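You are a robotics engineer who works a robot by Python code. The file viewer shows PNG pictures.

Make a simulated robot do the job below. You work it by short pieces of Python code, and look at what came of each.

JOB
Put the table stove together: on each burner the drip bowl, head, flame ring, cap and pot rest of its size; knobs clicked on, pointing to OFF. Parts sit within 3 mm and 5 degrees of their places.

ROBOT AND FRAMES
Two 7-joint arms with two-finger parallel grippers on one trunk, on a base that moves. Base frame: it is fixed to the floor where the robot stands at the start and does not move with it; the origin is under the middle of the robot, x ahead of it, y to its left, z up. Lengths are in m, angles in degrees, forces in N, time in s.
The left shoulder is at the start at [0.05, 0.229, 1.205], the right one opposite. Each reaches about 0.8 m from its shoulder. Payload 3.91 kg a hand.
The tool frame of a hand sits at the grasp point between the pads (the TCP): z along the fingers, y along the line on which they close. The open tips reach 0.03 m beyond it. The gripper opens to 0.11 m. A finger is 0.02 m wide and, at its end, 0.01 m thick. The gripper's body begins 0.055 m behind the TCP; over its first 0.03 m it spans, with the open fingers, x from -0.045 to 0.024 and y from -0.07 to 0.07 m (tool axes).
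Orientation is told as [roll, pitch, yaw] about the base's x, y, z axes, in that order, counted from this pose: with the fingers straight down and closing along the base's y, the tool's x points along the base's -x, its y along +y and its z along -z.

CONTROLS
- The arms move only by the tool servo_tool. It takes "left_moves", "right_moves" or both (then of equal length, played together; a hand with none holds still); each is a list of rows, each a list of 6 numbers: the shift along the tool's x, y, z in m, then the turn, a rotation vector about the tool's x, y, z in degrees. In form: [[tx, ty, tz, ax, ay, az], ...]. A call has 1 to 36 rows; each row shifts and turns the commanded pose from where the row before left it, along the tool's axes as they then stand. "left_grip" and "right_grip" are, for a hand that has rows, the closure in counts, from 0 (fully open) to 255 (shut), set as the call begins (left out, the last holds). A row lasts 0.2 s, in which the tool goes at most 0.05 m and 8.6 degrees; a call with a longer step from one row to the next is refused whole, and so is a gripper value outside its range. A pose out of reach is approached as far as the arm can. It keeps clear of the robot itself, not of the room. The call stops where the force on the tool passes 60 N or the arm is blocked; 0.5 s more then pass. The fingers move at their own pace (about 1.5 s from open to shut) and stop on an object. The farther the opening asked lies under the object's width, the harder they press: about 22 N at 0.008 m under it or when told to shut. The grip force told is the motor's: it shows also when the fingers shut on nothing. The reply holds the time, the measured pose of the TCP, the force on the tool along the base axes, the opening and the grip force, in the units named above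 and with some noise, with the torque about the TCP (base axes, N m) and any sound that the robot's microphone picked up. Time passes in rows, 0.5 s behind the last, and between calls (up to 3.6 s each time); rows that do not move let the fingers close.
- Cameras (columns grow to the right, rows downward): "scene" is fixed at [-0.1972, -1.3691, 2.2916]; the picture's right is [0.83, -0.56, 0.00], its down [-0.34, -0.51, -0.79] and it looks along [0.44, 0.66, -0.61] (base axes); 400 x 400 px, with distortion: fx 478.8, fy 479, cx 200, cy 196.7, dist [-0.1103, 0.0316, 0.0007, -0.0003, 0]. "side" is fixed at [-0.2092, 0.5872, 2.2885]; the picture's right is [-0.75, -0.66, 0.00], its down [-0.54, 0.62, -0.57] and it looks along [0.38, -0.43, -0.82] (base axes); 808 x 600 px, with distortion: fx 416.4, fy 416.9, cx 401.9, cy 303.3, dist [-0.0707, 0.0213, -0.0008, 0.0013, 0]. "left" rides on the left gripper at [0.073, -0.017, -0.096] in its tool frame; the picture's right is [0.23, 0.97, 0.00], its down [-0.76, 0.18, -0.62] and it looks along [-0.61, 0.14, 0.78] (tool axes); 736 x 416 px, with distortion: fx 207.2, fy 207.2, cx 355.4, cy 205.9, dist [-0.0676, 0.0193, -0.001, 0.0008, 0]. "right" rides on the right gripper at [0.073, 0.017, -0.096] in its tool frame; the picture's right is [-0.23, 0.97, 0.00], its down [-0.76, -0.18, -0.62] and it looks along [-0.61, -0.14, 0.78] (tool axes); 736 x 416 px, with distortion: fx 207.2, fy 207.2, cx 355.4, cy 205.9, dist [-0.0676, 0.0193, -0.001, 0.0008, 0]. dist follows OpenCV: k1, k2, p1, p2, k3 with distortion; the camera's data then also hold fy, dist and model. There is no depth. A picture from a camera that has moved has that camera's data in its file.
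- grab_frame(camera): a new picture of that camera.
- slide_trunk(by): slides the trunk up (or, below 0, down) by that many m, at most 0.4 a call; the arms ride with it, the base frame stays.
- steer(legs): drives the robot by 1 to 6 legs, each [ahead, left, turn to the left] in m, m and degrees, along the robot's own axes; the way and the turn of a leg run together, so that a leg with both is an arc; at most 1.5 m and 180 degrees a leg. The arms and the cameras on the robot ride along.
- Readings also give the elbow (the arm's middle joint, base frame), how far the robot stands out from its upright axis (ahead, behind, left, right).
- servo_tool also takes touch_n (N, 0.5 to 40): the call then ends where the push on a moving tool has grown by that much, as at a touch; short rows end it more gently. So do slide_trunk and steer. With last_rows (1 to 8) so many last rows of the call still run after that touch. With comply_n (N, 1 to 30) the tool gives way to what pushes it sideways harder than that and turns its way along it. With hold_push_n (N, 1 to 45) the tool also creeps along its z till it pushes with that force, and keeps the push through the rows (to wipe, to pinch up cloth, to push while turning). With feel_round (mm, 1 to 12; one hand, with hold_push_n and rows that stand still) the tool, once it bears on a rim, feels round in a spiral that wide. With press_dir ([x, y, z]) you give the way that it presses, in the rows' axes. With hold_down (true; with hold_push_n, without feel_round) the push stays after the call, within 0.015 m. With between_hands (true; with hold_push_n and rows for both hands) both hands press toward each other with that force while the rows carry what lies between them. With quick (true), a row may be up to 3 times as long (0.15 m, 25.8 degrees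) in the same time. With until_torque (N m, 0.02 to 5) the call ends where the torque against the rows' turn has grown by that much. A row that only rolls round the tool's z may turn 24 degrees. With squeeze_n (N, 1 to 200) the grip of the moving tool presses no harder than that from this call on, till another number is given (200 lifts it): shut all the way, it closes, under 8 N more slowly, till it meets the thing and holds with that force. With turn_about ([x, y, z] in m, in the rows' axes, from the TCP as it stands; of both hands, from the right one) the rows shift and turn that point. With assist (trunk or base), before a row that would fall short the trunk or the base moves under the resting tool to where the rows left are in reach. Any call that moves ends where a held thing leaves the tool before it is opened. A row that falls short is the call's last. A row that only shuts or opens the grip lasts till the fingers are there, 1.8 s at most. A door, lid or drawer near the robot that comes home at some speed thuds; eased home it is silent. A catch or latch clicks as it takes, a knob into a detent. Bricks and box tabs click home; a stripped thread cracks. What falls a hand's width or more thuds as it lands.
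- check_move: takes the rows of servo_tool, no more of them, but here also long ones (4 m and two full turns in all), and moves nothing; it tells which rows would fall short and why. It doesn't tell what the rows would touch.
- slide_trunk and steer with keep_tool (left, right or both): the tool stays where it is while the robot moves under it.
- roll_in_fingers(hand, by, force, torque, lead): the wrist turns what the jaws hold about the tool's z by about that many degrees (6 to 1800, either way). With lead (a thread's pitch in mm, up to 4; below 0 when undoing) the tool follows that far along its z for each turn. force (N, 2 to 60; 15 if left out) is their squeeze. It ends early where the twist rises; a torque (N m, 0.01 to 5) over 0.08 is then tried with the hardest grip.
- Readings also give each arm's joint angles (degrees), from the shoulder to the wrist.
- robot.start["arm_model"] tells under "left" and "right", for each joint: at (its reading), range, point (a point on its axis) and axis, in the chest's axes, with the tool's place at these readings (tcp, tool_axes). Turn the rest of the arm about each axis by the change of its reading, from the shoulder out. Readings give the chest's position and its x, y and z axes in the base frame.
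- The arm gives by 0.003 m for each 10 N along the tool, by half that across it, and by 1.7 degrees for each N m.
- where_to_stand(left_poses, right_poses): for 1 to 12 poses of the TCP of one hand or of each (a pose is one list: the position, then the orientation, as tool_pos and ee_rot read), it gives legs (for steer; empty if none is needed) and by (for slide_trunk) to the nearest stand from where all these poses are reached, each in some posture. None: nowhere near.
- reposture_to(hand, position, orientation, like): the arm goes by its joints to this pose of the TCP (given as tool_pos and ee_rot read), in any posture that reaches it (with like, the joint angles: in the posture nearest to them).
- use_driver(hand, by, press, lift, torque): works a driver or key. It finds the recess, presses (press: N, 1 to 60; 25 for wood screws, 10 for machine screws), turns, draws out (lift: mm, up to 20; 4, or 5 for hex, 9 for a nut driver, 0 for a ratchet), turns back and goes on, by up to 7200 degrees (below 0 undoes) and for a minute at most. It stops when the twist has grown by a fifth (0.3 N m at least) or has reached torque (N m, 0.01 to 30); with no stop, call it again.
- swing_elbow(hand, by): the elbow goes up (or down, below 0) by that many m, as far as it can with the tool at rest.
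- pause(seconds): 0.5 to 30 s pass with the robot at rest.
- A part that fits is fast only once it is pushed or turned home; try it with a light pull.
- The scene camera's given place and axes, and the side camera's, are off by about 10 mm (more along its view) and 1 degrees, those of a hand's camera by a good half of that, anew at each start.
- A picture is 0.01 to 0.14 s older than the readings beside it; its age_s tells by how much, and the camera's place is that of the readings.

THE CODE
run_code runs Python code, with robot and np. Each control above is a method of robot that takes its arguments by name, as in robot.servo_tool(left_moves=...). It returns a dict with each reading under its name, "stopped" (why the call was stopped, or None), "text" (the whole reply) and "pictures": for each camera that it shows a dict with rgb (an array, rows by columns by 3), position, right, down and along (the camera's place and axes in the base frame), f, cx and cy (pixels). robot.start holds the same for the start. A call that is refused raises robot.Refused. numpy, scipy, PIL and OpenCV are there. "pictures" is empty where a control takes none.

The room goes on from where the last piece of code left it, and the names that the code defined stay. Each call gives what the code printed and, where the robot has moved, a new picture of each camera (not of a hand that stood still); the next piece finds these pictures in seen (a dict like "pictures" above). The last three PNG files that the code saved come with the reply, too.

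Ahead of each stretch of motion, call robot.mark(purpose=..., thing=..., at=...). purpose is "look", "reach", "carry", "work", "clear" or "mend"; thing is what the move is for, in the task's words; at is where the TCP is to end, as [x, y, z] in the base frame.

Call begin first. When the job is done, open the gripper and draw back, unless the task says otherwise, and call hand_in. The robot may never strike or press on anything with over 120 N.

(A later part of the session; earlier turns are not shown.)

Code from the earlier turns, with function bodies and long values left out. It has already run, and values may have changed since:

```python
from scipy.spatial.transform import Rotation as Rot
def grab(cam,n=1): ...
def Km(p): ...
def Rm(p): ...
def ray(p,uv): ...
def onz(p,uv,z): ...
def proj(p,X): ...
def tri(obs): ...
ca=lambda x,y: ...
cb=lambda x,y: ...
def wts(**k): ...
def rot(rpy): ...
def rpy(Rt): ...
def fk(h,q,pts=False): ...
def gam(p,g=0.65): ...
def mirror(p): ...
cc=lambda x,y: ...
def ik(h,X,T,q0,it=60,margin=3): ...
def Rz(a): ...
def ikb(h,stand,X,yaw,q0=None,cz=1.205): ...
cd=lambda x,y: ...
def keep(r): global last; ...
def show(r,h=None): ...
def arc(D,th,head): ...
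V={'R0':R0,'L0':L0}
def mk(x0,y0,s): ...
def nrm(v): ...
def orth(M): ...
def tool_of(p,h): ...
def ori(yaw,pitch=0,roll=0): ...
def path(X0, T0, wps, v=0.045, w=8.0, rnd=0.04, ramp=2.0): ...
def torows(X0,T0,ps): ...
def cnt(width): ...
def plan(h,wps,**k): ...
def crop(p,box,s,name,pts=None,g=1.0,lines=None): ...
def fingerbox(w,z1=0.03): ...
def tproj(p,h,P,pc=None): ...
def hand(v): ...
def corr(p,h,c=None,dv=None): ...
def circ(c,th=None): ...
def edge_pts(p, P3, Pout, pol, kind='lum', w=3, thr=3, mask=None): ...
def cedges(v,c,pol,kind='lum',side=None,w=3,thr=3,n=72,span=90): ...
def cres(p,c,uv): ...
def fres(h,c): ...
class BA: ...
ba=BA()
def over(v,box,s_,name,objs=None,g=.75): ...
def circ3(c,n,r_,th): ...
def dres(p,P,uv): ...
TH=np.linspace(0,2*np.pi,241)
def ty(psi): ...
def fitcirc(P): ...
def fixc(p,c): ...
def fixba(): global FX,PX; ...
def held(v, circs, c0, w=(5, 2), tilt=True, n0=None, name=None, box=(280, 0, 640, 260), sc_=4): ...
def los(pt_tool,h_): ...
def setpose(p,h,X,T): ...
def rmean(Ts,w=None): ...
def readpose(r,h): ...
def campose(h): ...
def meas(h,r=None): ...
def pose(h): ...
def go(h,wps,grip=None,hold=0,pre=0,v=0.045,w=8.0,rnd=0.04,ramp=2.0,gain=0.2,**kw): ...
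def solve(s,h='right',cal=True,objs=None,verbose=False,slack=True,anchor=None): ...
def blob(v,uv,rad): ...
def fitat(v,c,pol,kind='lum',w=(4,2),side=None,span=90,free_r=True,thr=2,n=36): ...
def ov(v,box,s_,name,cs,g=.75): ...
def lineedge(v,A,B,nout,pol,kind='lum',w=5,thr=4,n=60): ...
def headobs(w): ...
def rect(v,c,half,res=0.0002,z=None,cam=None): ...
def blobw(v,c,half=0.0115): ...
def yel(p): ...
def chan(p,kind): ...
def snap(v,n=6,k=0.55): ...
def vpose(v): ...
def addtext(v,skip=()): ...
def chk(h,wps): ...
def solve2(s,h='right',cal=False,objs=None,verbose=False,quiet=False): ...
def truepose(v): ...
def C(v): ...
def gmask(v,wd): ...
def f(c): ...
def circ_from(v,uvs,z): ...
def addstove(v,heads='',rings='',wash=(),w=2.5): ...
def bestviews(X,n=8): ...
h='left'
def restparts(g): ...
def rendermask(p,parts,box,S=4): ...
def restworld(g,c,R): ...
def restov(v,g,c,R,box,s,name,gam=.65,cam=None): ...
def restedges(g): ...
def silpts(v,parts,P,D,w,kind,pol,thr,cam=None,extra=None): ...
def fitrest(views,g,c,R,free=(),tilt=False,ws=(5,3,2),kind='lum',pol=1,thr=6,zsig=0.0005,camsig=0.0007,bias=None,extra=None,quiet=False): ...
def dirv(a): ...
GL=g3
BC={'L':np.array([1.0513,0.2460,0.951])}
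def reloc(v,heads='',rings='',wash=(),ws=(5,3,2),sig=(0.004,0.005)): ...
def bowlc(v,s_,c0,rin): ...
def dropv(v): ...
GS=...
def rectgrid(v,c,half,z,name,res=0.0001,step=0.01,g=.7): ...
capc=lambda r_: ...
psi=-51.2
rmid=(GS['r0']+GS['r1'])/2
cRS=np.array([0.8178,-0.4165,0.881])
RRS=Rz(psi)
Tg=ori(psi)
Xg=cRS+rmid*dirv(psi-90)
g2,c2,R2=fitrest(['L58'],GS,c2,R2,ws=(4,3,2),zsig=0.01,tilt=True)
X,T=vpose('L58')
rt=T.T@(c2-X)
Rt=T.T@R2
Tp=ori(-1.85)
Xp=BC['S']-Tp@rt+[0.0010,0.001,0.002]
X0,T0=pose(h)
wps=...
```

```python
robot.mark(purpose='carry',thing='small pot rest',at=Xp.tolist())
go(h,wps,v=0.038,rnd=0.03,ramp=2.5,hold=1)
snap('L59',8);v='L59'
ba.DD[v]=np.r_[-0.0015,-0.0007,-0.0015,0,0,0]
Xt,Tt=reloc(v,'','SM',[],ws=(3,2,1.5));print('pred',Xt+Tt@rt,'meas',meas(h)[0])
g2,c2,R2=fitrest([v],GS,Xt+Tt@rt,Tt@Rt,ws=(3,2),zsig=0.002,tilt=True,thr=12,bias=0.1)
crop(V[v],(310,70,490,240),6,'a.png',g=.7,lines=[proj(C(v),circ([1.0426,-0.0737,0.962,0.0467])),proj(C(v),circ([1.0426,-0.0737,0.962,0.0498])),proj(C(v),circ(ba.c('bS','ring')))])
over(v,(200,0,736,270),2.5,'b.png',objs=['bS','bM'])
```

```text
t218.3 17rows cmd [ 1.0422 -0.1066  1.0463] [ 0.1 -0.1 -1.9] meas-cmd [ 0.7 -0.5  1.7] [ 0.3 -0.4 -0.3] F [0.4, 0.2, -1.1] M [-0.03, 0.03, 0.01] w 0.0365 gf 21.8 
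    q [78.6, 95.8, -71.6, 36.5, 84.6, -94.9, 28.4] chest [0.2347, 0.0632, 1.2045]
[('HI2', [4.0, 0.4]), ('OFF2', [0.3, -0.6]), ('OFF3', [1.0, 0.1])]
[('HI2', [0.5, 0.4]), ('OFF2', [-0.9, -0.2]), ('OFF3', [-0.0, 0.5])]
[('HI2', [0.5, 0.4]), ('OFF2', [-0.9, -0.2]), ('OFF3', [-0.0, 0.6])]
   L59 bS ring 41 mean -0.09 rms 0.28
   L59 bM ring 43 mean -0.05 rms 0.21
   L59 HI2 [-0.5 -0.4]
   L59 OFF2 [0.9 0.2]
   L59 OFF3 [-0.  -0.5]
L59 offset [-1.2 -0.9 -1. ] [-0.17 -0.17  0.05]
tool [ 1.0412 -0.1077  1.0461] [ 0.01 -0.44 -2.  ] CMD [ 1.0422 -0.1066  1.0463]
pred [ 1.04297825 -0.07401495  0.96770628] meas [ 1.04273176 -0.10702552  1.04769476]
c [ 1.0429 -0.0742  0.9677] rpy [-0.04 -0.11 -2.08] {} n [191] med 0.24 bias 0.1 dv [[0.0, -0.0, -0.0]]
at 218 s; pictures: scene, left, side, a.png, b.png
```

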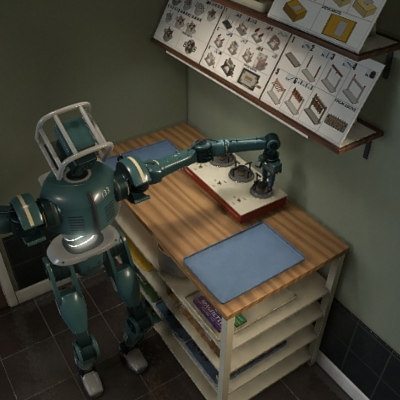

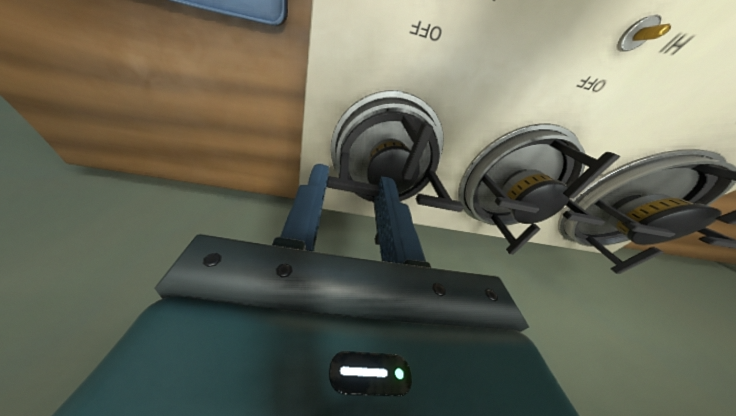

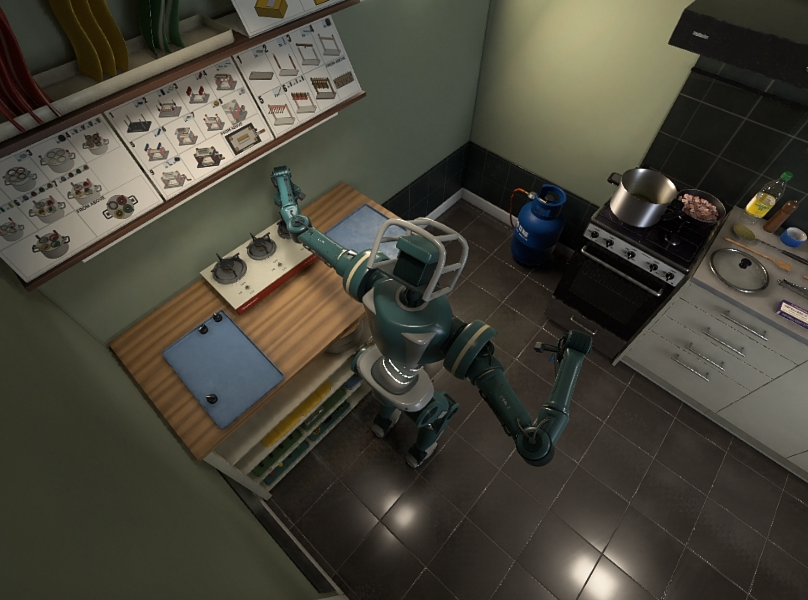

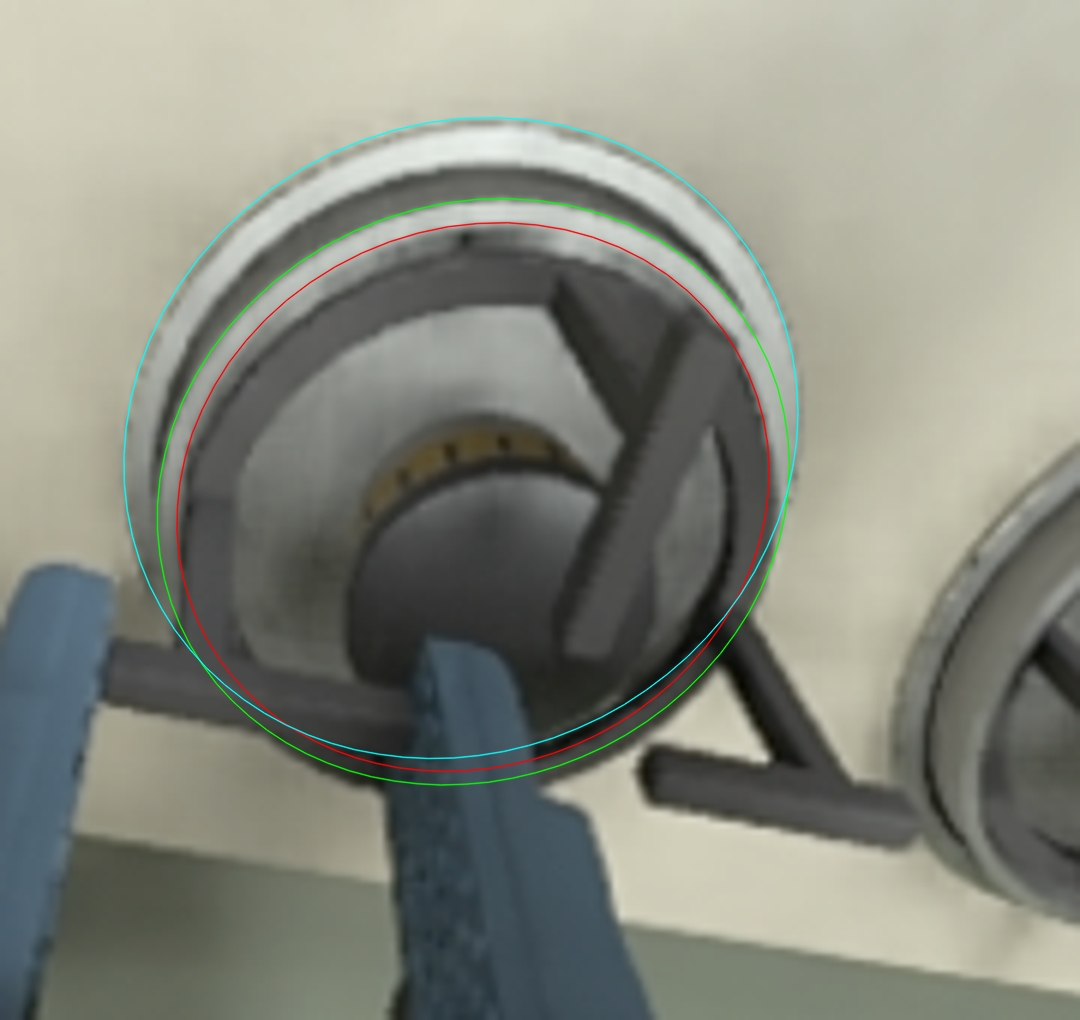

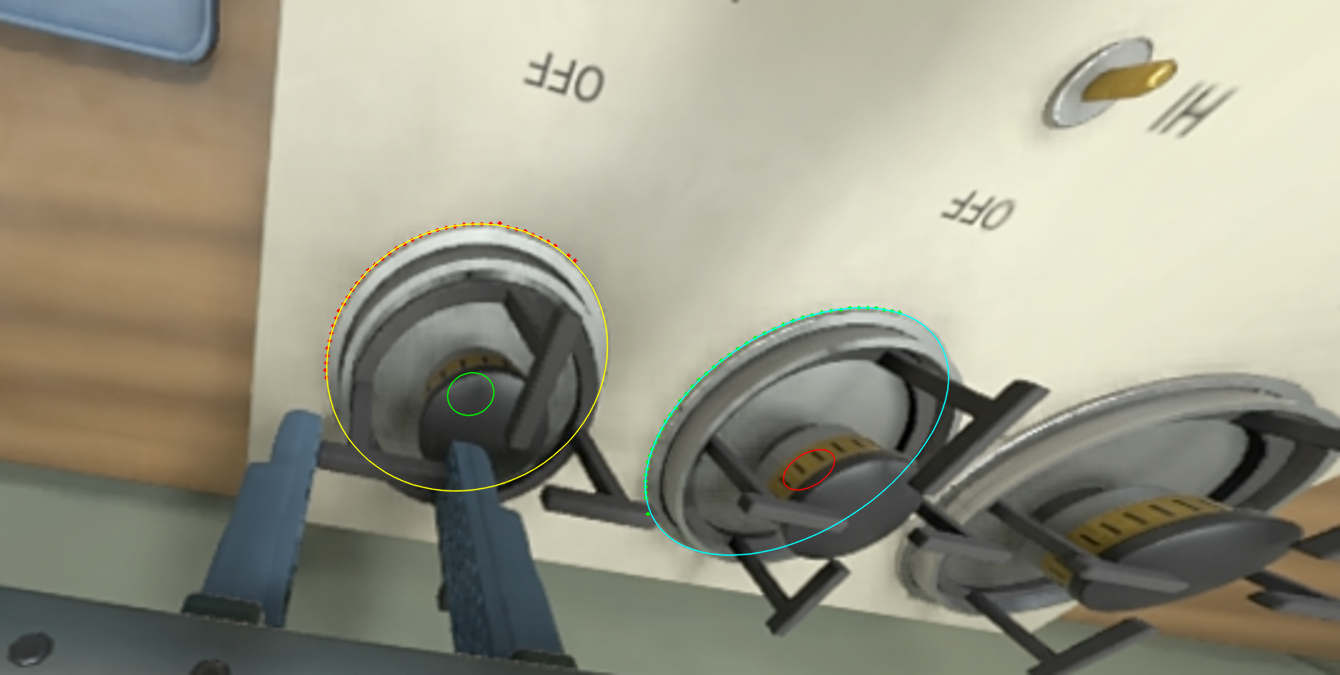

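```python
X0,T0=pose(h);d=np.array([-0.0001,0.0003,0])
go(h,[(X0+d+[0,0,-0.001],None),(X0+d+[0,0,-0.024],None)],v=0.004,ramp=0,rnd=0.001,touch_n=5)
snap('L60',8);v='L60'
ba.DD[v]=np.r_[-0.0015,-0.0007,-0.0015,0,0,0]
Xt,Tt=reloc(v,'','SM',[],ws=(3,2,1.5));print('pred',Xt+Tt@rt,'meas',meas(h)[0])
g2,c2,R2=fitrest([v],GS,Xt+Tt@rt,Tt@Rt,ws=(3,2),zsig=0.002,tilt=True,thr=12,bias=0.1)
crop(V[v],(310,70,490,240),6,'a.png',g=.7)
```

```text
t219.6 7rows cmd [ 1.0421 -0.1063  1.0402] [ 0.1 -0.1 -1.9] meas-cmd [ 0.5 -1.2 -0. ] [ 0.2 -0.3 -0.2] F [0.3, 0.5, -0.6] M [-0.07, 0.05, -0.01] w 0.0365 gf 22.5 
    q [77.9, 96.2, -73.6, 37.1, 86.9, -93.5, 28.7] chest [0.2356, 0.062, 1.2046]
    ["stopped in row 4 (left hand): the force on the tool changed by as much as was asked; the commanded pose now lies on the row's line, as far along as the tool got"]
[('HI2', [2.5, 0.3]), ('OFF2', [-0.4, 0.2]), ('OFF3', [0.4, 1.0])]
[('OFF2', [-1.0, -0.0]), ('OFF3', [-0.1, 0.5])]
[('HI2', [2.9, -0.0]), ('OFF2', [-0.1, -0.2]), ('OFF3', [-0.1, 0.4])]
   L60 bS ring 44 mean -0.16 rms 0.36
   L60 bM ring 42 mean 0.04 rms 0.23
   L60 HI2 [-0.3 -0.1]
   L60 OFF2 [0.7 0.1]
   L60 OFF3 [ 0.2 -0.5]
L60 offset [-1.7 -1.1 -0.6] [-0.17 -0.09  0.01]
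tool [ 1.0407 -0.1081  1.0396] [-0.01 -0.35 -2.03] CMD [ 1.0421 -0.1063  1.0402]
pred [ 1.04232163 -0.0743856   0.96117829] meas [ 1.04262196 -0.10754471  1.04023408]
c [ 1.0411 -0.0747  0.9621] rpy [-0.08  0.75 -2.25] {} n [209] med 0.27 bias 0.1 dv [[-0.0, -0.0, 0.0]]
at 220 s; pictures: scene, left, side, a.png
```

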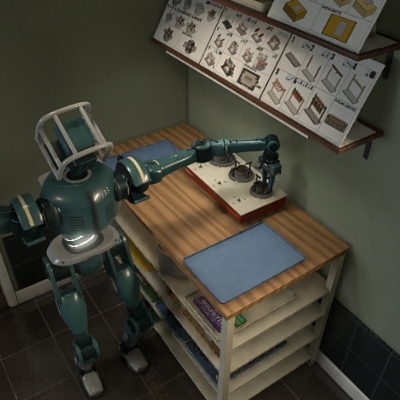

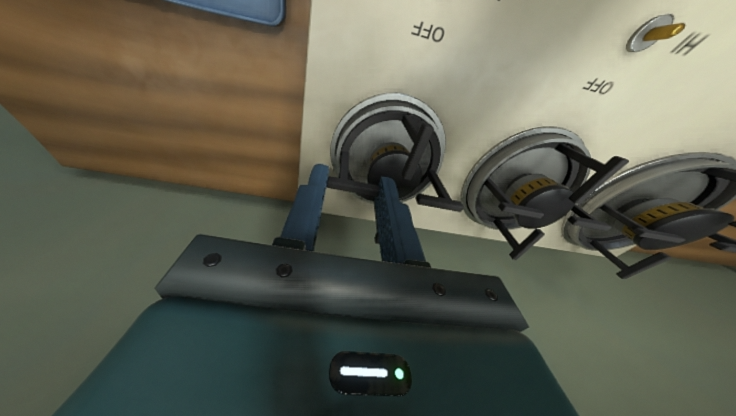

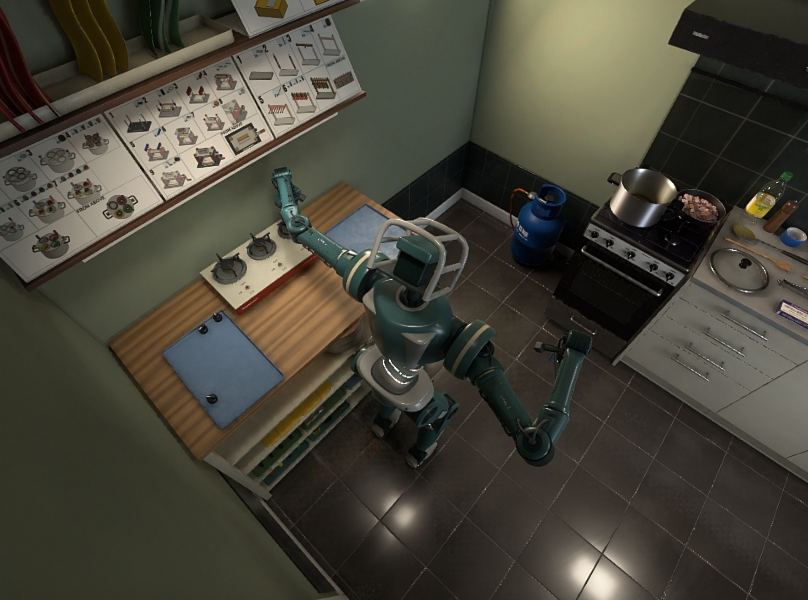

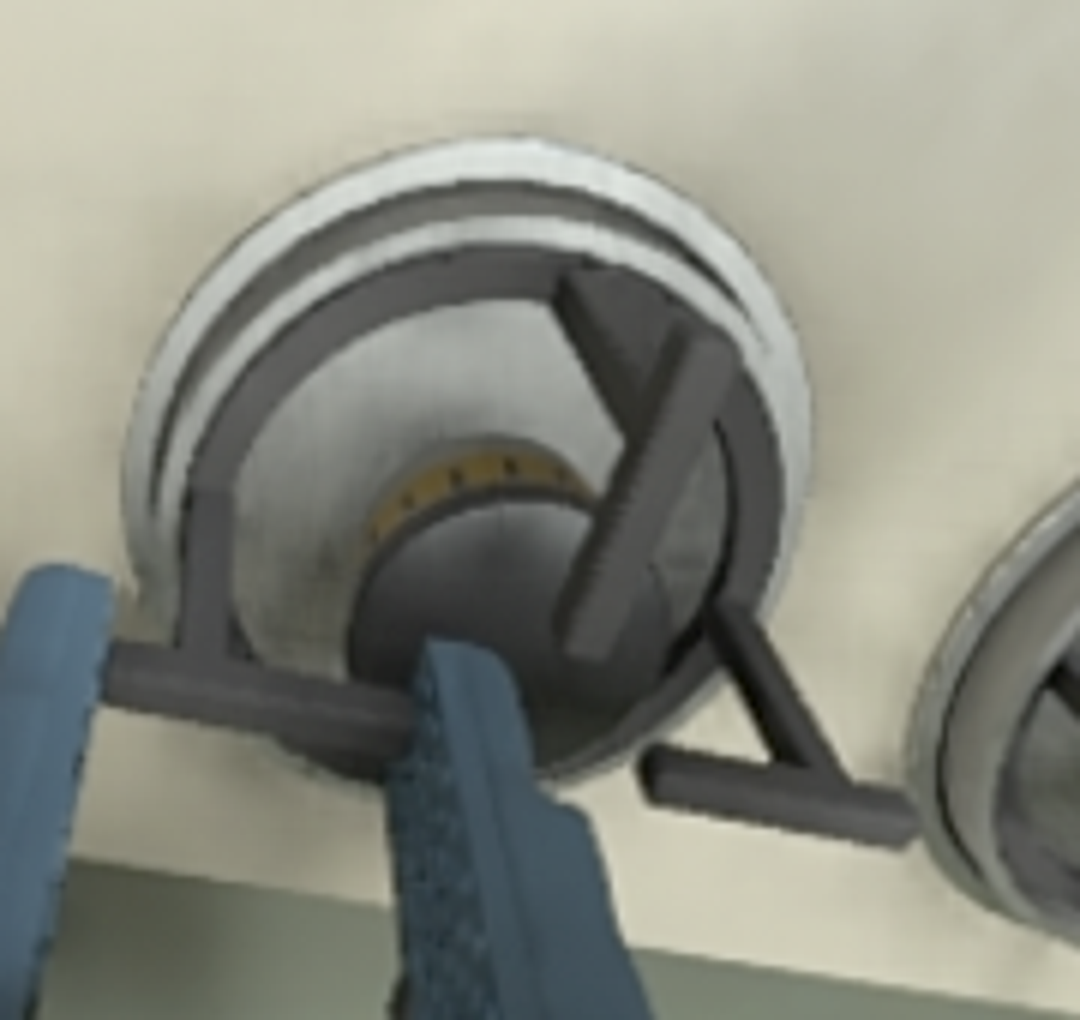

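```python
p=C(v)
ls=[proj(p,circ([1.0426,-0.0737,0.962,0.0467])),proj(p,circ([1.0426,-0.0737,0.962,0.0498])),proj(p,circ3(c2+R2[:,2]*0.0045,R2[:,2],GS['Ro'],TH)),proj(p,circ3(c2+R2[:,2]*0.0045,R2[:,2],GS['Ri'],TH))]
crop(V[v],(325,85,455,215),9,'a.png',g=.7,lines=ls)
restov(v,GS,c2,R2,(310,70,490,240),6,'b.png')
for vv in('L60','L59','L49','L47'):
    fitat(vv,[1.0426,-0.0737,0.962,0.0498],-1,'lum',w=(2,1.5),side='near',span=60,n=90,free_r=False)
```

```text
circle [ 1.0427 -0.0737  0.962   0.0498] 30 med res 0.10
circle [ 1.0428 -0.0736  0.962   0.0498] 30 med res 0.11
circle [ 1.0429 -0.0738  0.962   0.0498] 30 med res 0.09
circle [ 1.0427 -0.0737  0.962   0.0498] 30 med res 0.12
at 220 s; pictures: a.png, b.png
```

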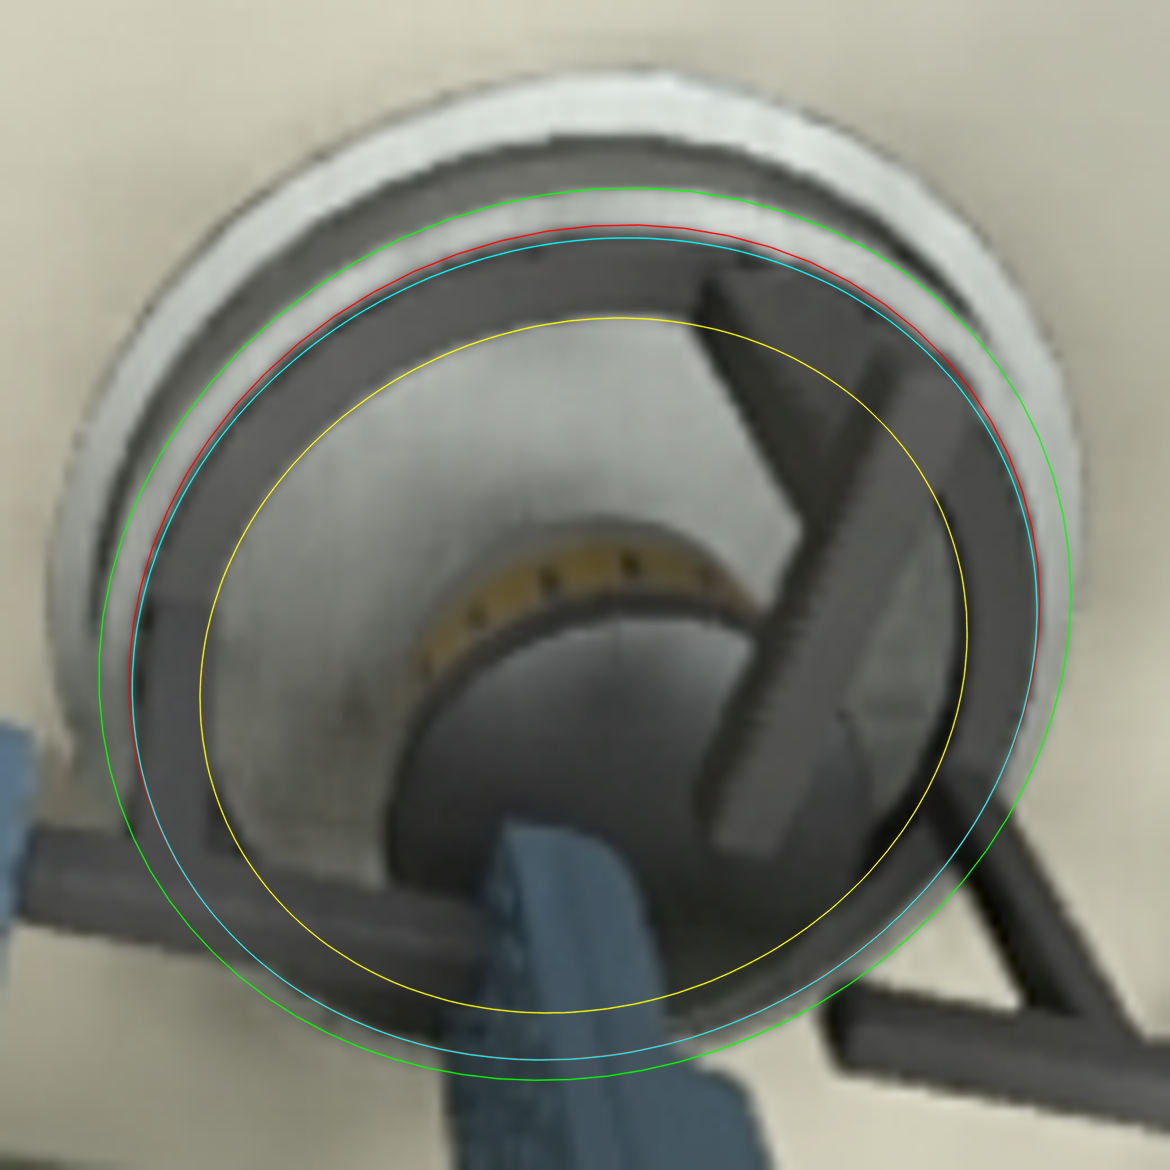

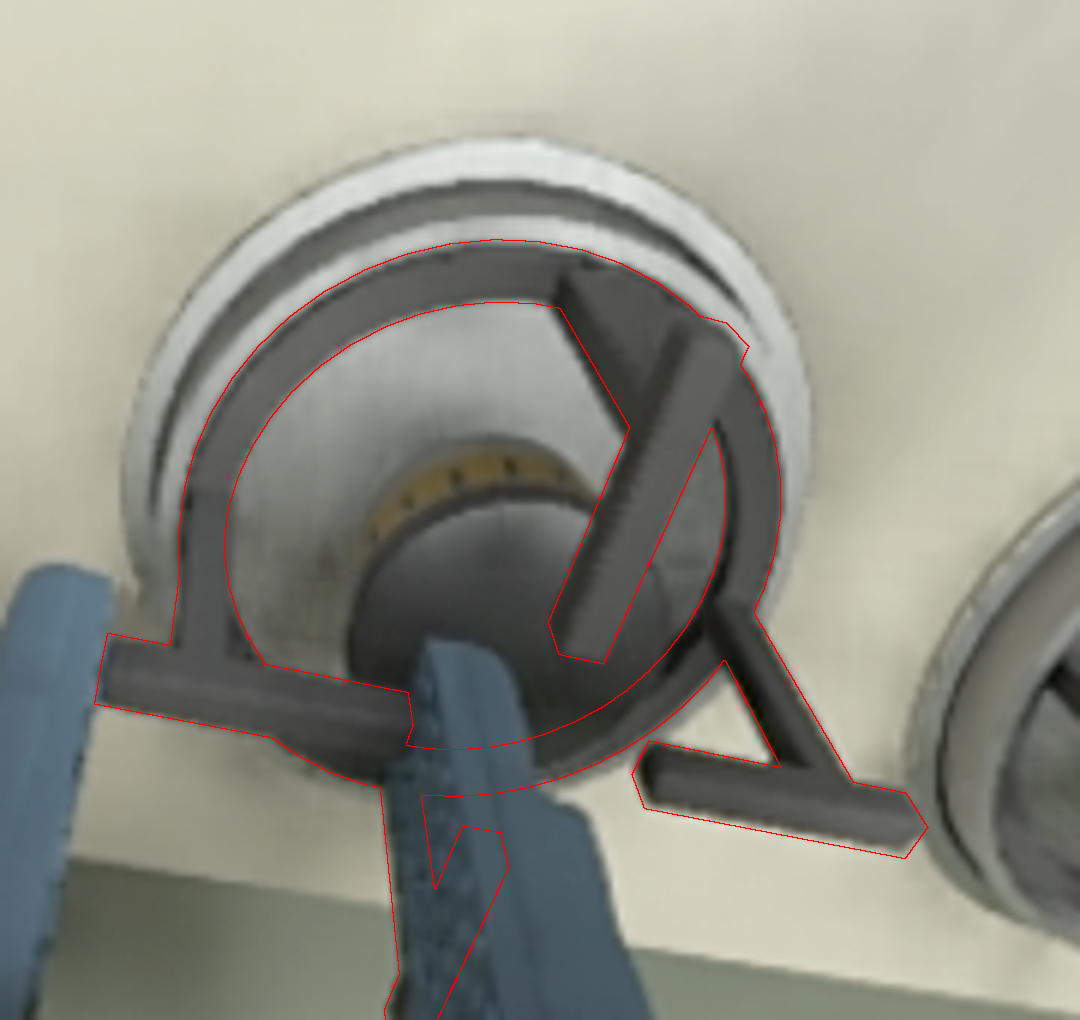

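```python
X0,T0=pose(h);dR=Rot.from_euler('y',-0.5,degrees=True).as_matrix()
T1=dR@T0;X1=X0+T0@rt-T1@rt+np.array([0.0013,0.0008,0.0008])
print(X1-X0)
go(h,[(X1,T1)],v=0.004,ramp=0)
snap('L61',8);v='L61'
ba.DD[v]=np.r_[-0.0015,-0.001,-0.001,0,0,0]
Xt,Tt=reloc(v,'','SM',[],ws=(3,2,1.5))
X6,T6=truepose('L60');rt2=T6.T@(c2-X6);Rt2=T6.T@R2;print('pred',Xt+Tt@rt2,'meas',meas(h)[0])
g2,c3,R3=fitrest([v],GS,Xt+Tt@rt2,Tt@Rt2,ws=(3,2),zsig=0.002,tilt=True,thr=12,bias=0.1)
crop(V[v],(325,85,455,215),9,'a.png',g=.7)
```

```text
[0.00061587 0.0008     0.00078662]
t220.0 1rows cmd [ 1.0428 -0.1059  1.0411] [ 0.1 -0.5 -1.9] meas-cmd [ 0.3 -1.6  0.2] [ 0.2  0.3 -0.2] F [0.1, 0.5, -1.8] M [-0.04, 0.01, -0.01] w 0.0365 gf 22.0 
    q [77.9, 96.1, -73.3, 36.6, 86.6, -93.6, 28.4] chest [0.2359, 0.0619, 1.2046]
[('HI2', [0.8, 1.1]), ('OFF2', [-0.4, 0.7]), ('OFF3', [0.0, 1.4])]
[('HI2', [0.7, -0.2]), ('OFF2', [-0.6, -0.1]), ('OFF3', [-0.2, 0.3])]
[('HI2', [0.8, -0.3]), ('OFF2', [-0.8, -0.0]), ('OFF3', [-0.1, 0.2])]
   L61 bS ring 43 mean -0.14 rms 0.34
   L61 bM ring 41 mean 0.03 rms 0.14
   L61 HI2 [-0.2  0. ]
   L61 OFF2 [ 1. -0.]
   L61 OFF3 [ 0.1 -0.2]
L61 offset [-2.2 -1.1 -1.2] [-0.13 -0.08 -0.07]
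tool [ 1.0407 -0.1077  1.04  ] [ 0.04 -0.49 -2.09] CMD [ 1.0428 -0.1059  1.0411]
pred [ 1.04133434 -0.07428007  0.96251386] meas [ 1.04305378 -0.10717717  1.04124104]
c [ 1.0412 -0.0745  0.9625] rpy [-0.23  0.77 -2.36] {} n [207] med 0.25 bias 0.1 dv [[-0.0, -0.0, -0.0]]
at 220 s; pictures: scene, side, a.png
```

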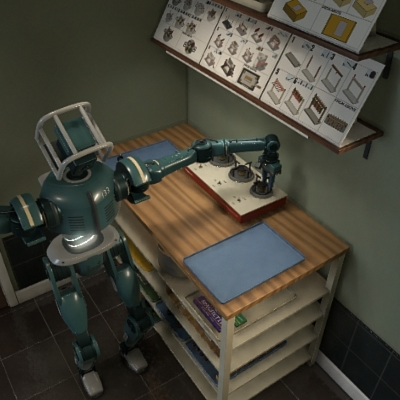

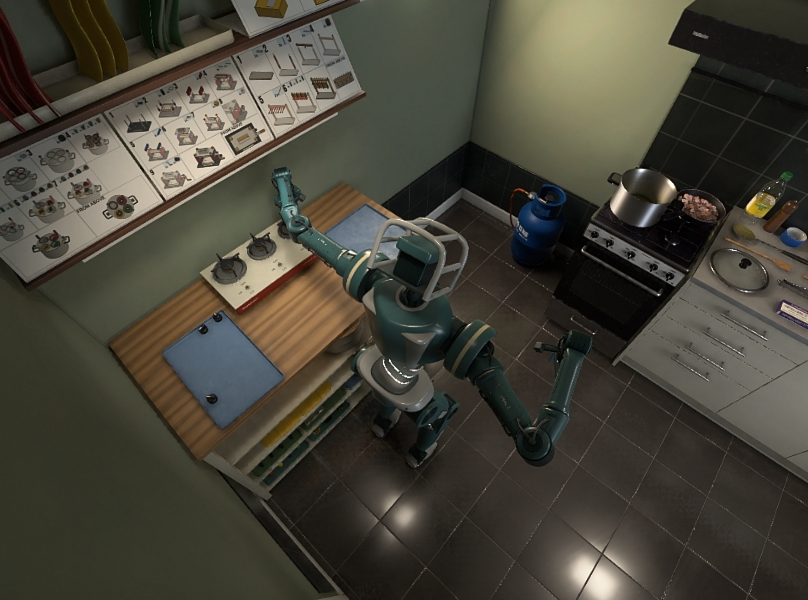

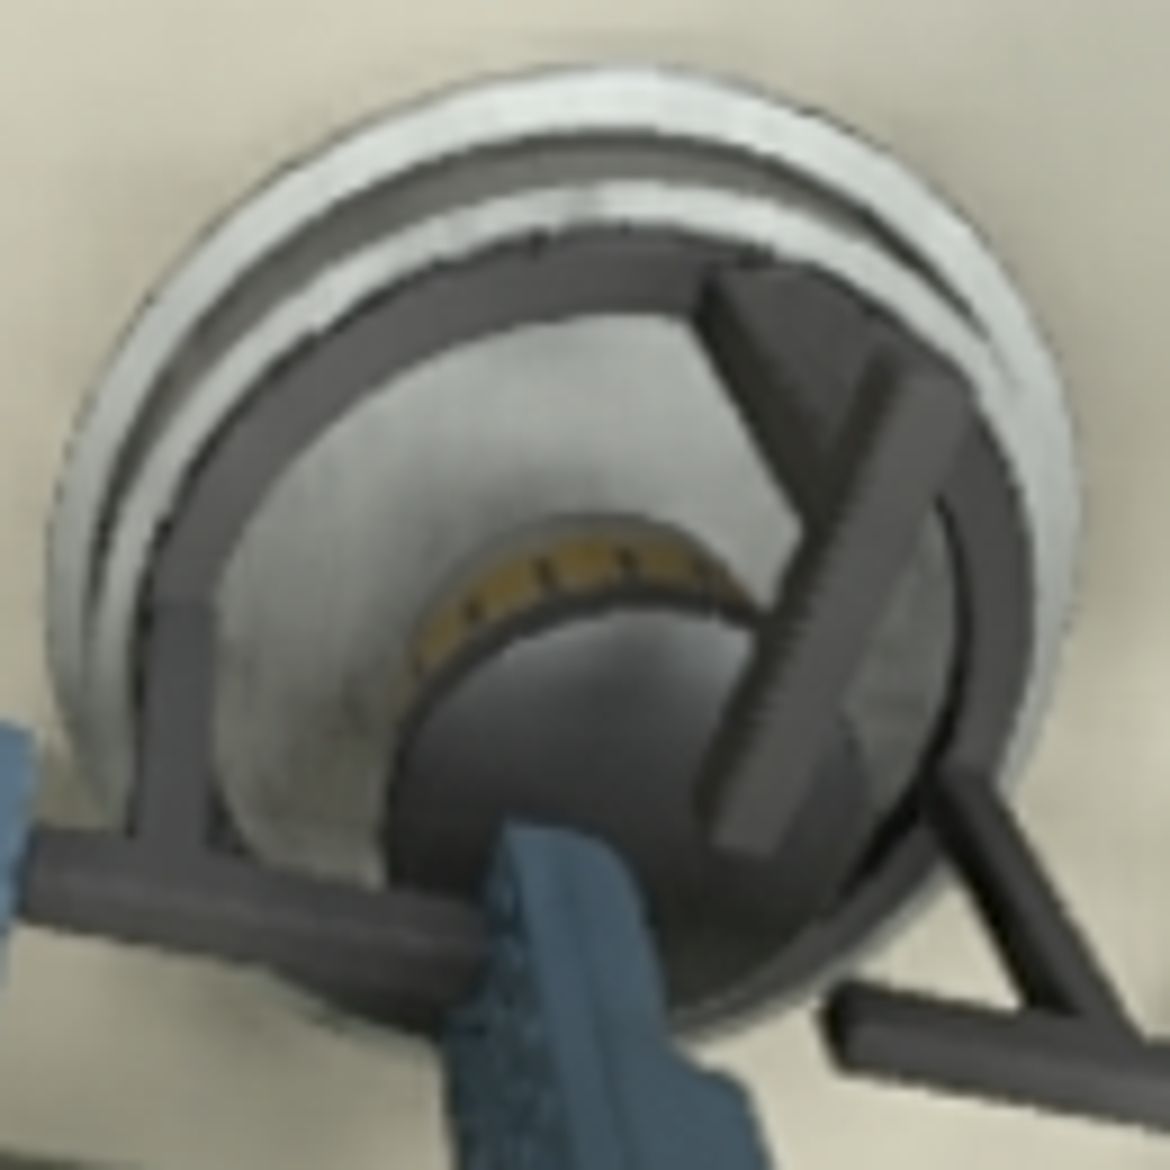

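```python
X0,T0=pose(h)
go(h,[(X0+[0.0012,0.0007,0.0003],None)],v=0.004,ramp=0,gain=0)
snap('L62',8);v='L62'
ba.DD[v]=np.r_[-0.0015,-0.001,-0.001,0,0,0]
Xt,Tt=reloc(v,'','SM',[],ws=(3,2,1.5))
print('pred',Xt+Tt@rt2,'meas',meas(h)[0])
g2,c3,R3=fitrest([v],GS,Xt+Tt@rt2,Tt@Rt2,ws=(3,2),zsig=0.002,tilt=True,thr=12,bias=0.1)
crop(V[v],(325,85,455,215),9,'a.png',g=.7)
```

```text
t220.7 1rows cmd [ 1.044  -0.1052  1.0414] [ 0.1 -0.5 -1.9] meas-cmd [ 0.8 -0.4 -0.5] [ 0.   0.2 -0.1] F [0.6, 1.5, -1.1] M [-0.06, -0.02, -0.02] w 0.0365 gf 21.3 
    q [78.0, 95.8, -72.9, 35.9, 86.2, -93.8, 27.9] chest [0.2358, 0.0619, 1.2047]
[('OFF2', [-1.7, 0.4])]
[('HI2', [1.1, -0.1]), ('OFF2', [-0.1, -0.2])]
[('HI2', [1.5, -0.7]), ('OFF2', [-0.4, -0.2])]
   L62 bS ring 44 mean -0.09 rms 0.35
   L62 bM ring 42 mean -0.01 rms 0.30
   L62 HI2 [-0.2  0.1]
   L62 OFF2 [ 0.9 -0. ]
L62 offset [-2.  -0.7 -1. ] [ 0.02 -0.1  -0.  ]
tool [ 1.0424 -0.106   1.0401] [ 0.15 -0.54 -2.02] CMD [ 1.044  -0.1052  1.0414]
pred [ 1.04306207 -0.07246166  0.96270907] meas [ 1.0447639  -0.10552463  1.0408416 ]
c [ 1.0434 -0.0724  0.9619] rpy [-0.    0.68 -2.05] {} n [174] med 0.26 bias 0.1 dv [[-0.0, -0.0, -0.0]]
at 221 s; pictures: scene, side, a.png
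```

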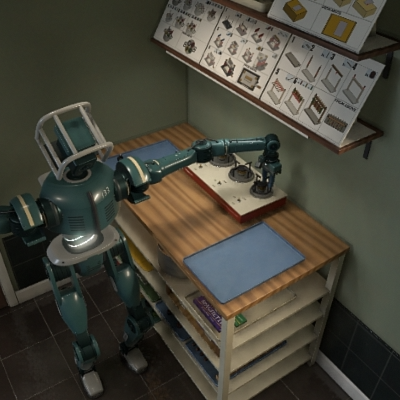

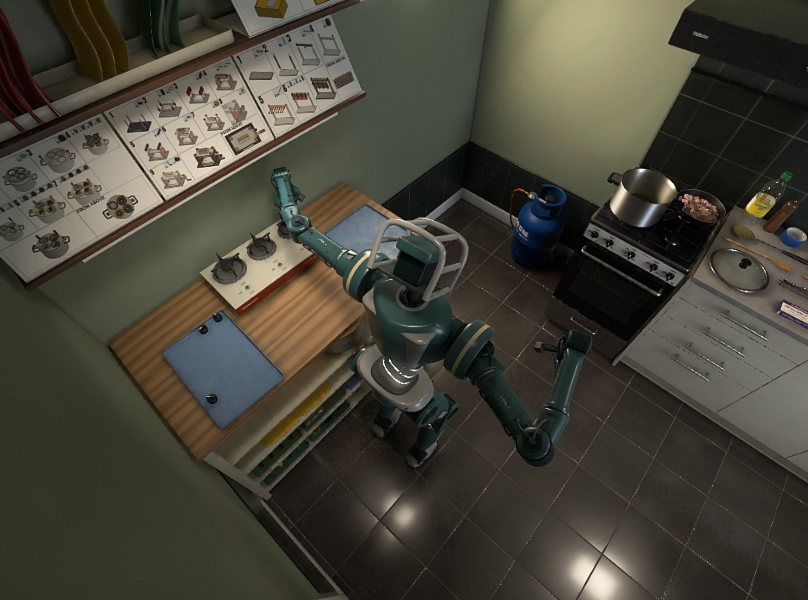

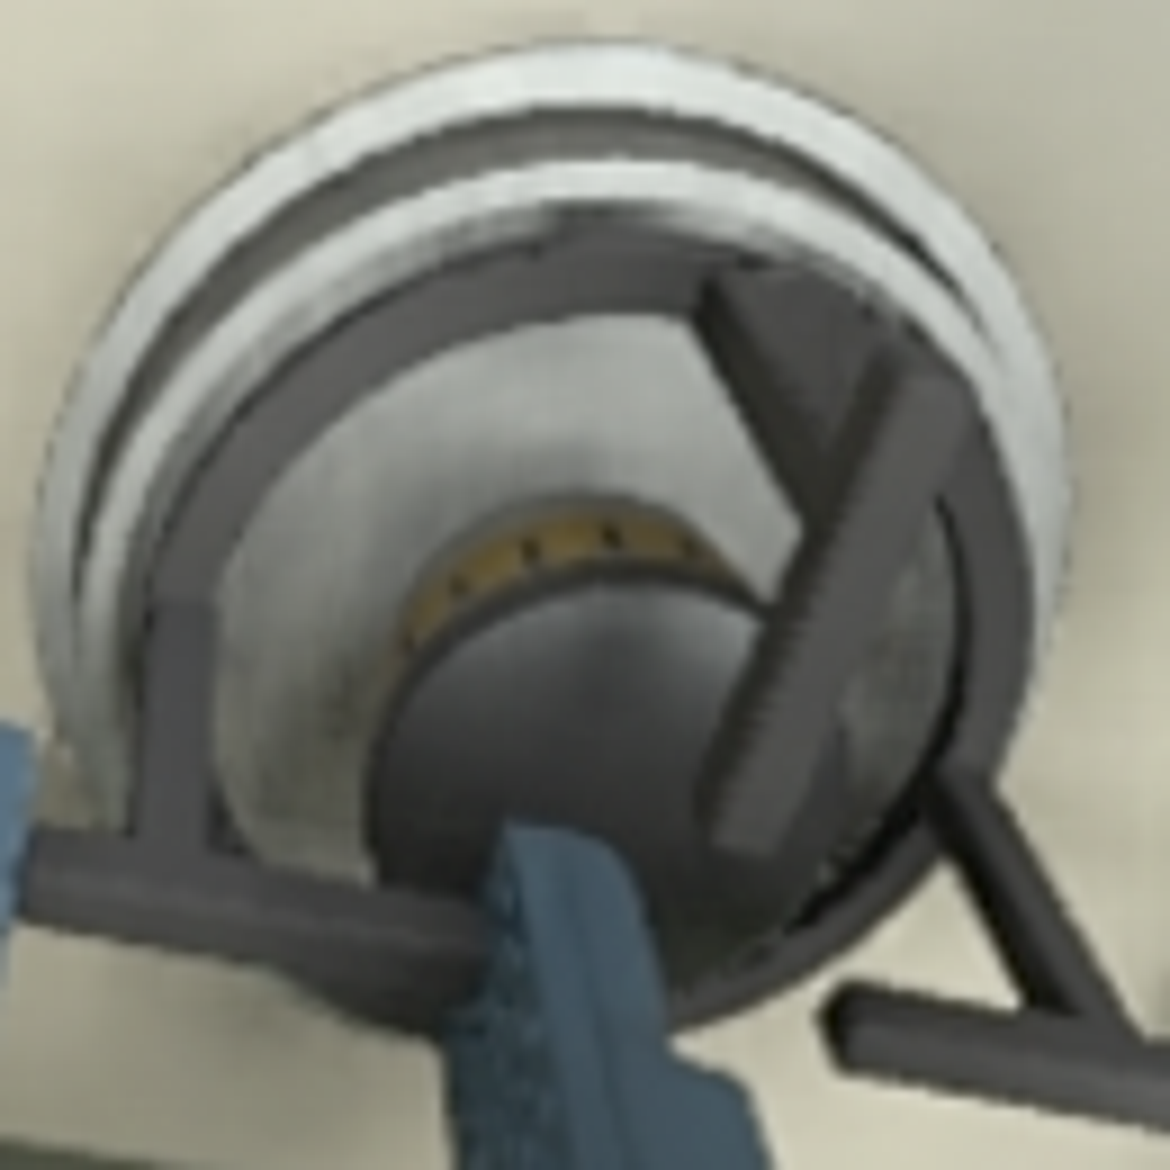

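```python
X0,T0=pose(h);d=np.array([-0.0007,-0.0012,0])
rows=torows(X0,T0,[(X0+d,T0),(X0+d+[0,0,-0.0005],T0),(X0+d+[0,0,-0.0025],T0)]+[(X0+d+[0,0,-0.0025-0.004*i],T0) for i in range(1,5)])
def gorows(h,ps,**kw):
    global path
    old=path
    try:
        path=lambda *a,**k: ps
        return go(h,[ps[-1]],**kw)
    finally: path=old
ps=[(X0+d,T0),(X0+d+[0,0,-0.0005],T0),(X0+d+[0,0,-0.0025],T0)]+[(X0+d+[0,0,-0.0025-0.004*i],T0) for i in range(1,5)]
gorows(h,ps,touch_n=5)
snap('L63',8);v='L63'
ba.DD[v]=np.r_[-0.0015,-0.001,-0.001,0,0,0]
Xt,Tt=reloc(v,'','SM',[],ws=(3,2,1.5))
print('pred',Xt+Tt@rt2,'meas',meas(h)[0])
g2,c3,R3=fitrest([v],GS,Xt+Tt@rt2,Tt@Rt2,ws=(3,2),zsig=0.002,tilt=True,thr=12,bias=0.1)
crop(V[v],(310,70,490,240),6,'a.png',g=.7)
```

```text
t222.7 7rows cmd [ 1.0433 -0.1064  1.0285] [ 0.1 -0.5 -1.9] meas-cmd [ 0.   0.4 -0. ] [ 0.1  0.1 -0.1] F [-0.8, -0.3, 0.3] M [-0.08, 0.0, -0.01] w 0.0365 gf 22.3 
    q [76.7, 96.4, -76.7, 36.9, 90.5, -91.0, 28.4] chest [0.2356, 0.062, 1.2046]
    ["stopped in row 7 (left hand): the force on the tool changed by as much as was asked; the commanded pose now lies on the row's line, as far along as the tool got"]
[('OFF2', [-0.1, -0.2])]
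[('OFF2', [-0.0, -0.1])]
[('OFF2', [-0.0, -0.1])]
   L63 bS ring 43 mean -0.06 rms 0.26
   L63 bM ring 44 mean 0.03 rms 0.16
   L63 OFF2 [0.  0.1]
L63 offset [-1.6 -0.7 -1.7] [ 0.12 -0.02 -0.03]
tool [ 1.0417 -0.1069  1.0268] [ 0.25 -0.47 -2.05] CMD [ 1.0433 -0.1064  1.0285]
pred [ 1.04230863 -0.07318191  0.94942559] meas [ 1.04331118 -0.10595981  1.02848102]
c [ 1.0434 -0.073   0.9492] rpy [ 0.33  0.15 -2.15] {} n [172] med 0.37 bias 0.1 dv [[0.0, -0.0, -0.0]]
at 223 s; pictures: scene, left, side, a.png
```

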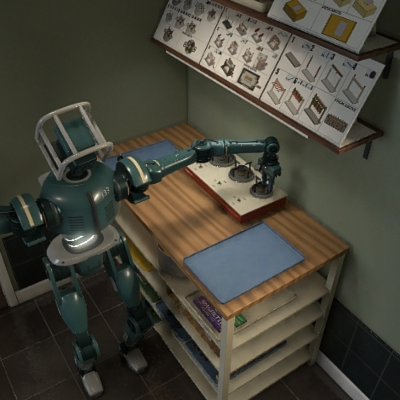

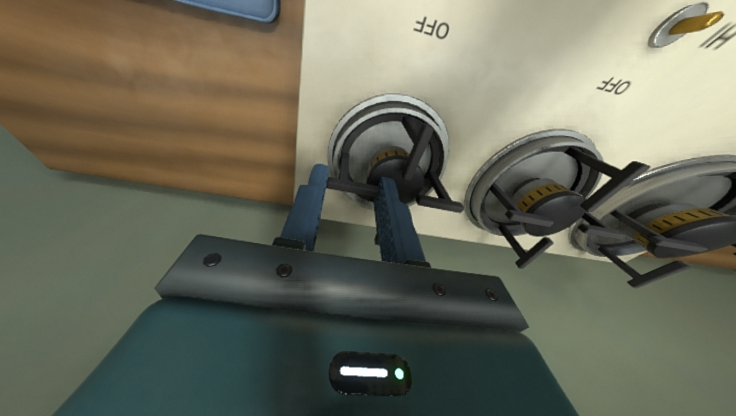

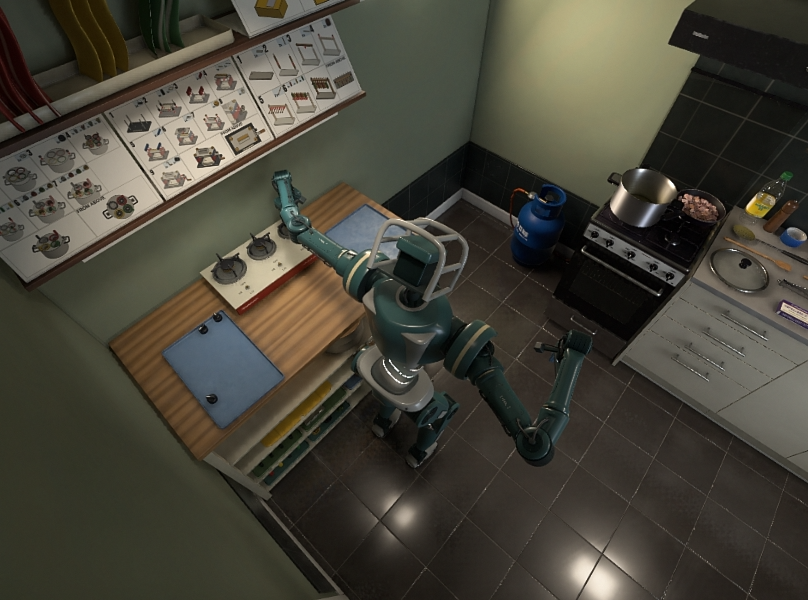

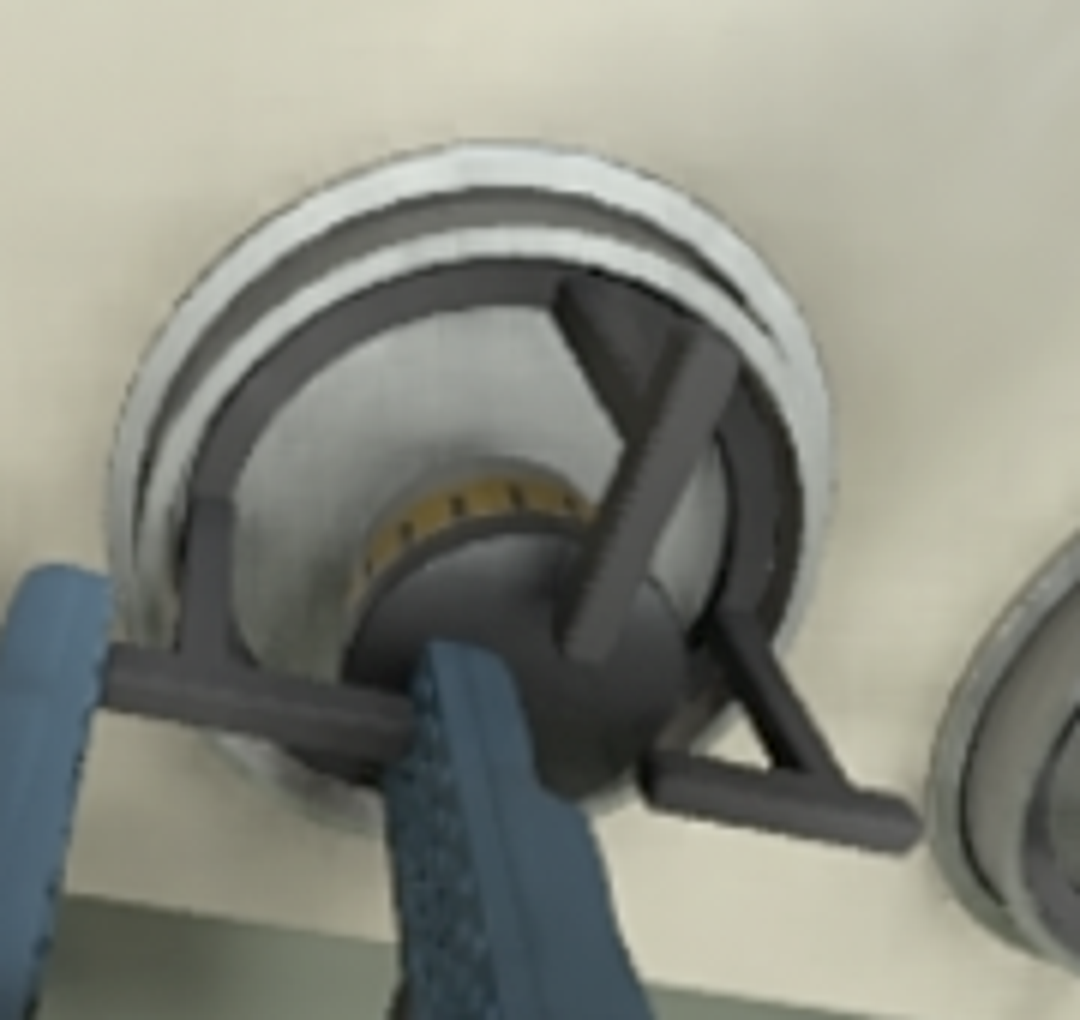

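```python
X0,T0=pose(h)
go(h,[(X0+[-0.0015,-0.0008,0.0002],None)],v=0.004,ramp=0,hold=2,gain=0)
snap('L64',8);v='L64'
ba.DD[v]=np.r_[-0.0015,-0.001,-0.0015,0,0,0]
Xt,Tt=reloc(v,'','SM',[],ws=(3,2,1.5))
g2,c4,R4=fitrest([v],GS,c3+[-0.0015,-0.0008,0],R3,ws=(3,2),zsig=0.001,tilt=True,thr=12,bias=0.1)
fitat(v,[1.0426,-0.0737,0.962,0.0498],-1,'lum',w=(2,1.5),side='near',span=60,n=90,free_r=False)
restov(v,GS,c4,R4,(310,70,490,240),6,'a.png')
```

```text
t223.4 3rows cmd [ 1.0418 -0.1072  1.0287] [ 0.1 -0.5 -1.9] meas-cmd [0.7 1.2 0.2] [ 0.   0.1 -0.1] F [-0.1, 0.0, -1.7] M [-0.03, -0.01, 0.02] w 0.0365 gf 21.5 
    q [76.7, 96.7, -76.7, 37.7, 90.6, -91.0, 28.9] chest [0.2358, 0.0619, 1.2047]
[('OFF2', [-2.2, 0.4]), ('OFF3', [-1.8, -0.1])]
[('OFF2', [-0.1, 0.0]), ('OFF3', [-0.1, 0.2])]
[('OFF2', [-0.1, -0.1]), ('OFF3', [-0.2, 0.0])]
   L64 bS ring 44 mean -0.10 rms 0.32
   L64 bM ring 43 mean 0.09 rms 0.22
   L64 OFF2 [0.1 0.1]
   L64 OFF3 [0.1 0. ]
L64 offset [-1.9 -0.4 -1.2] [0.04 0.09 0.  ]
tool [ 1.0403 -0.107   1.0276] [ 0.14 -0.36 -2.03] CMD [ 1.0418 -0.1072  1.0287]
c [ 1.042  -0.0732  0.9498] rpy [ 1.29 -0.03 -1.31] {} n [156] med 0.24 bias 0.1 dv [[-0.0, -0.0, 0.0]]
circle [ 1.0426 -0.0738  0.962   0.0498] 30 med res 0.11
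at 223 s; pictures: scene, side, a.png
```

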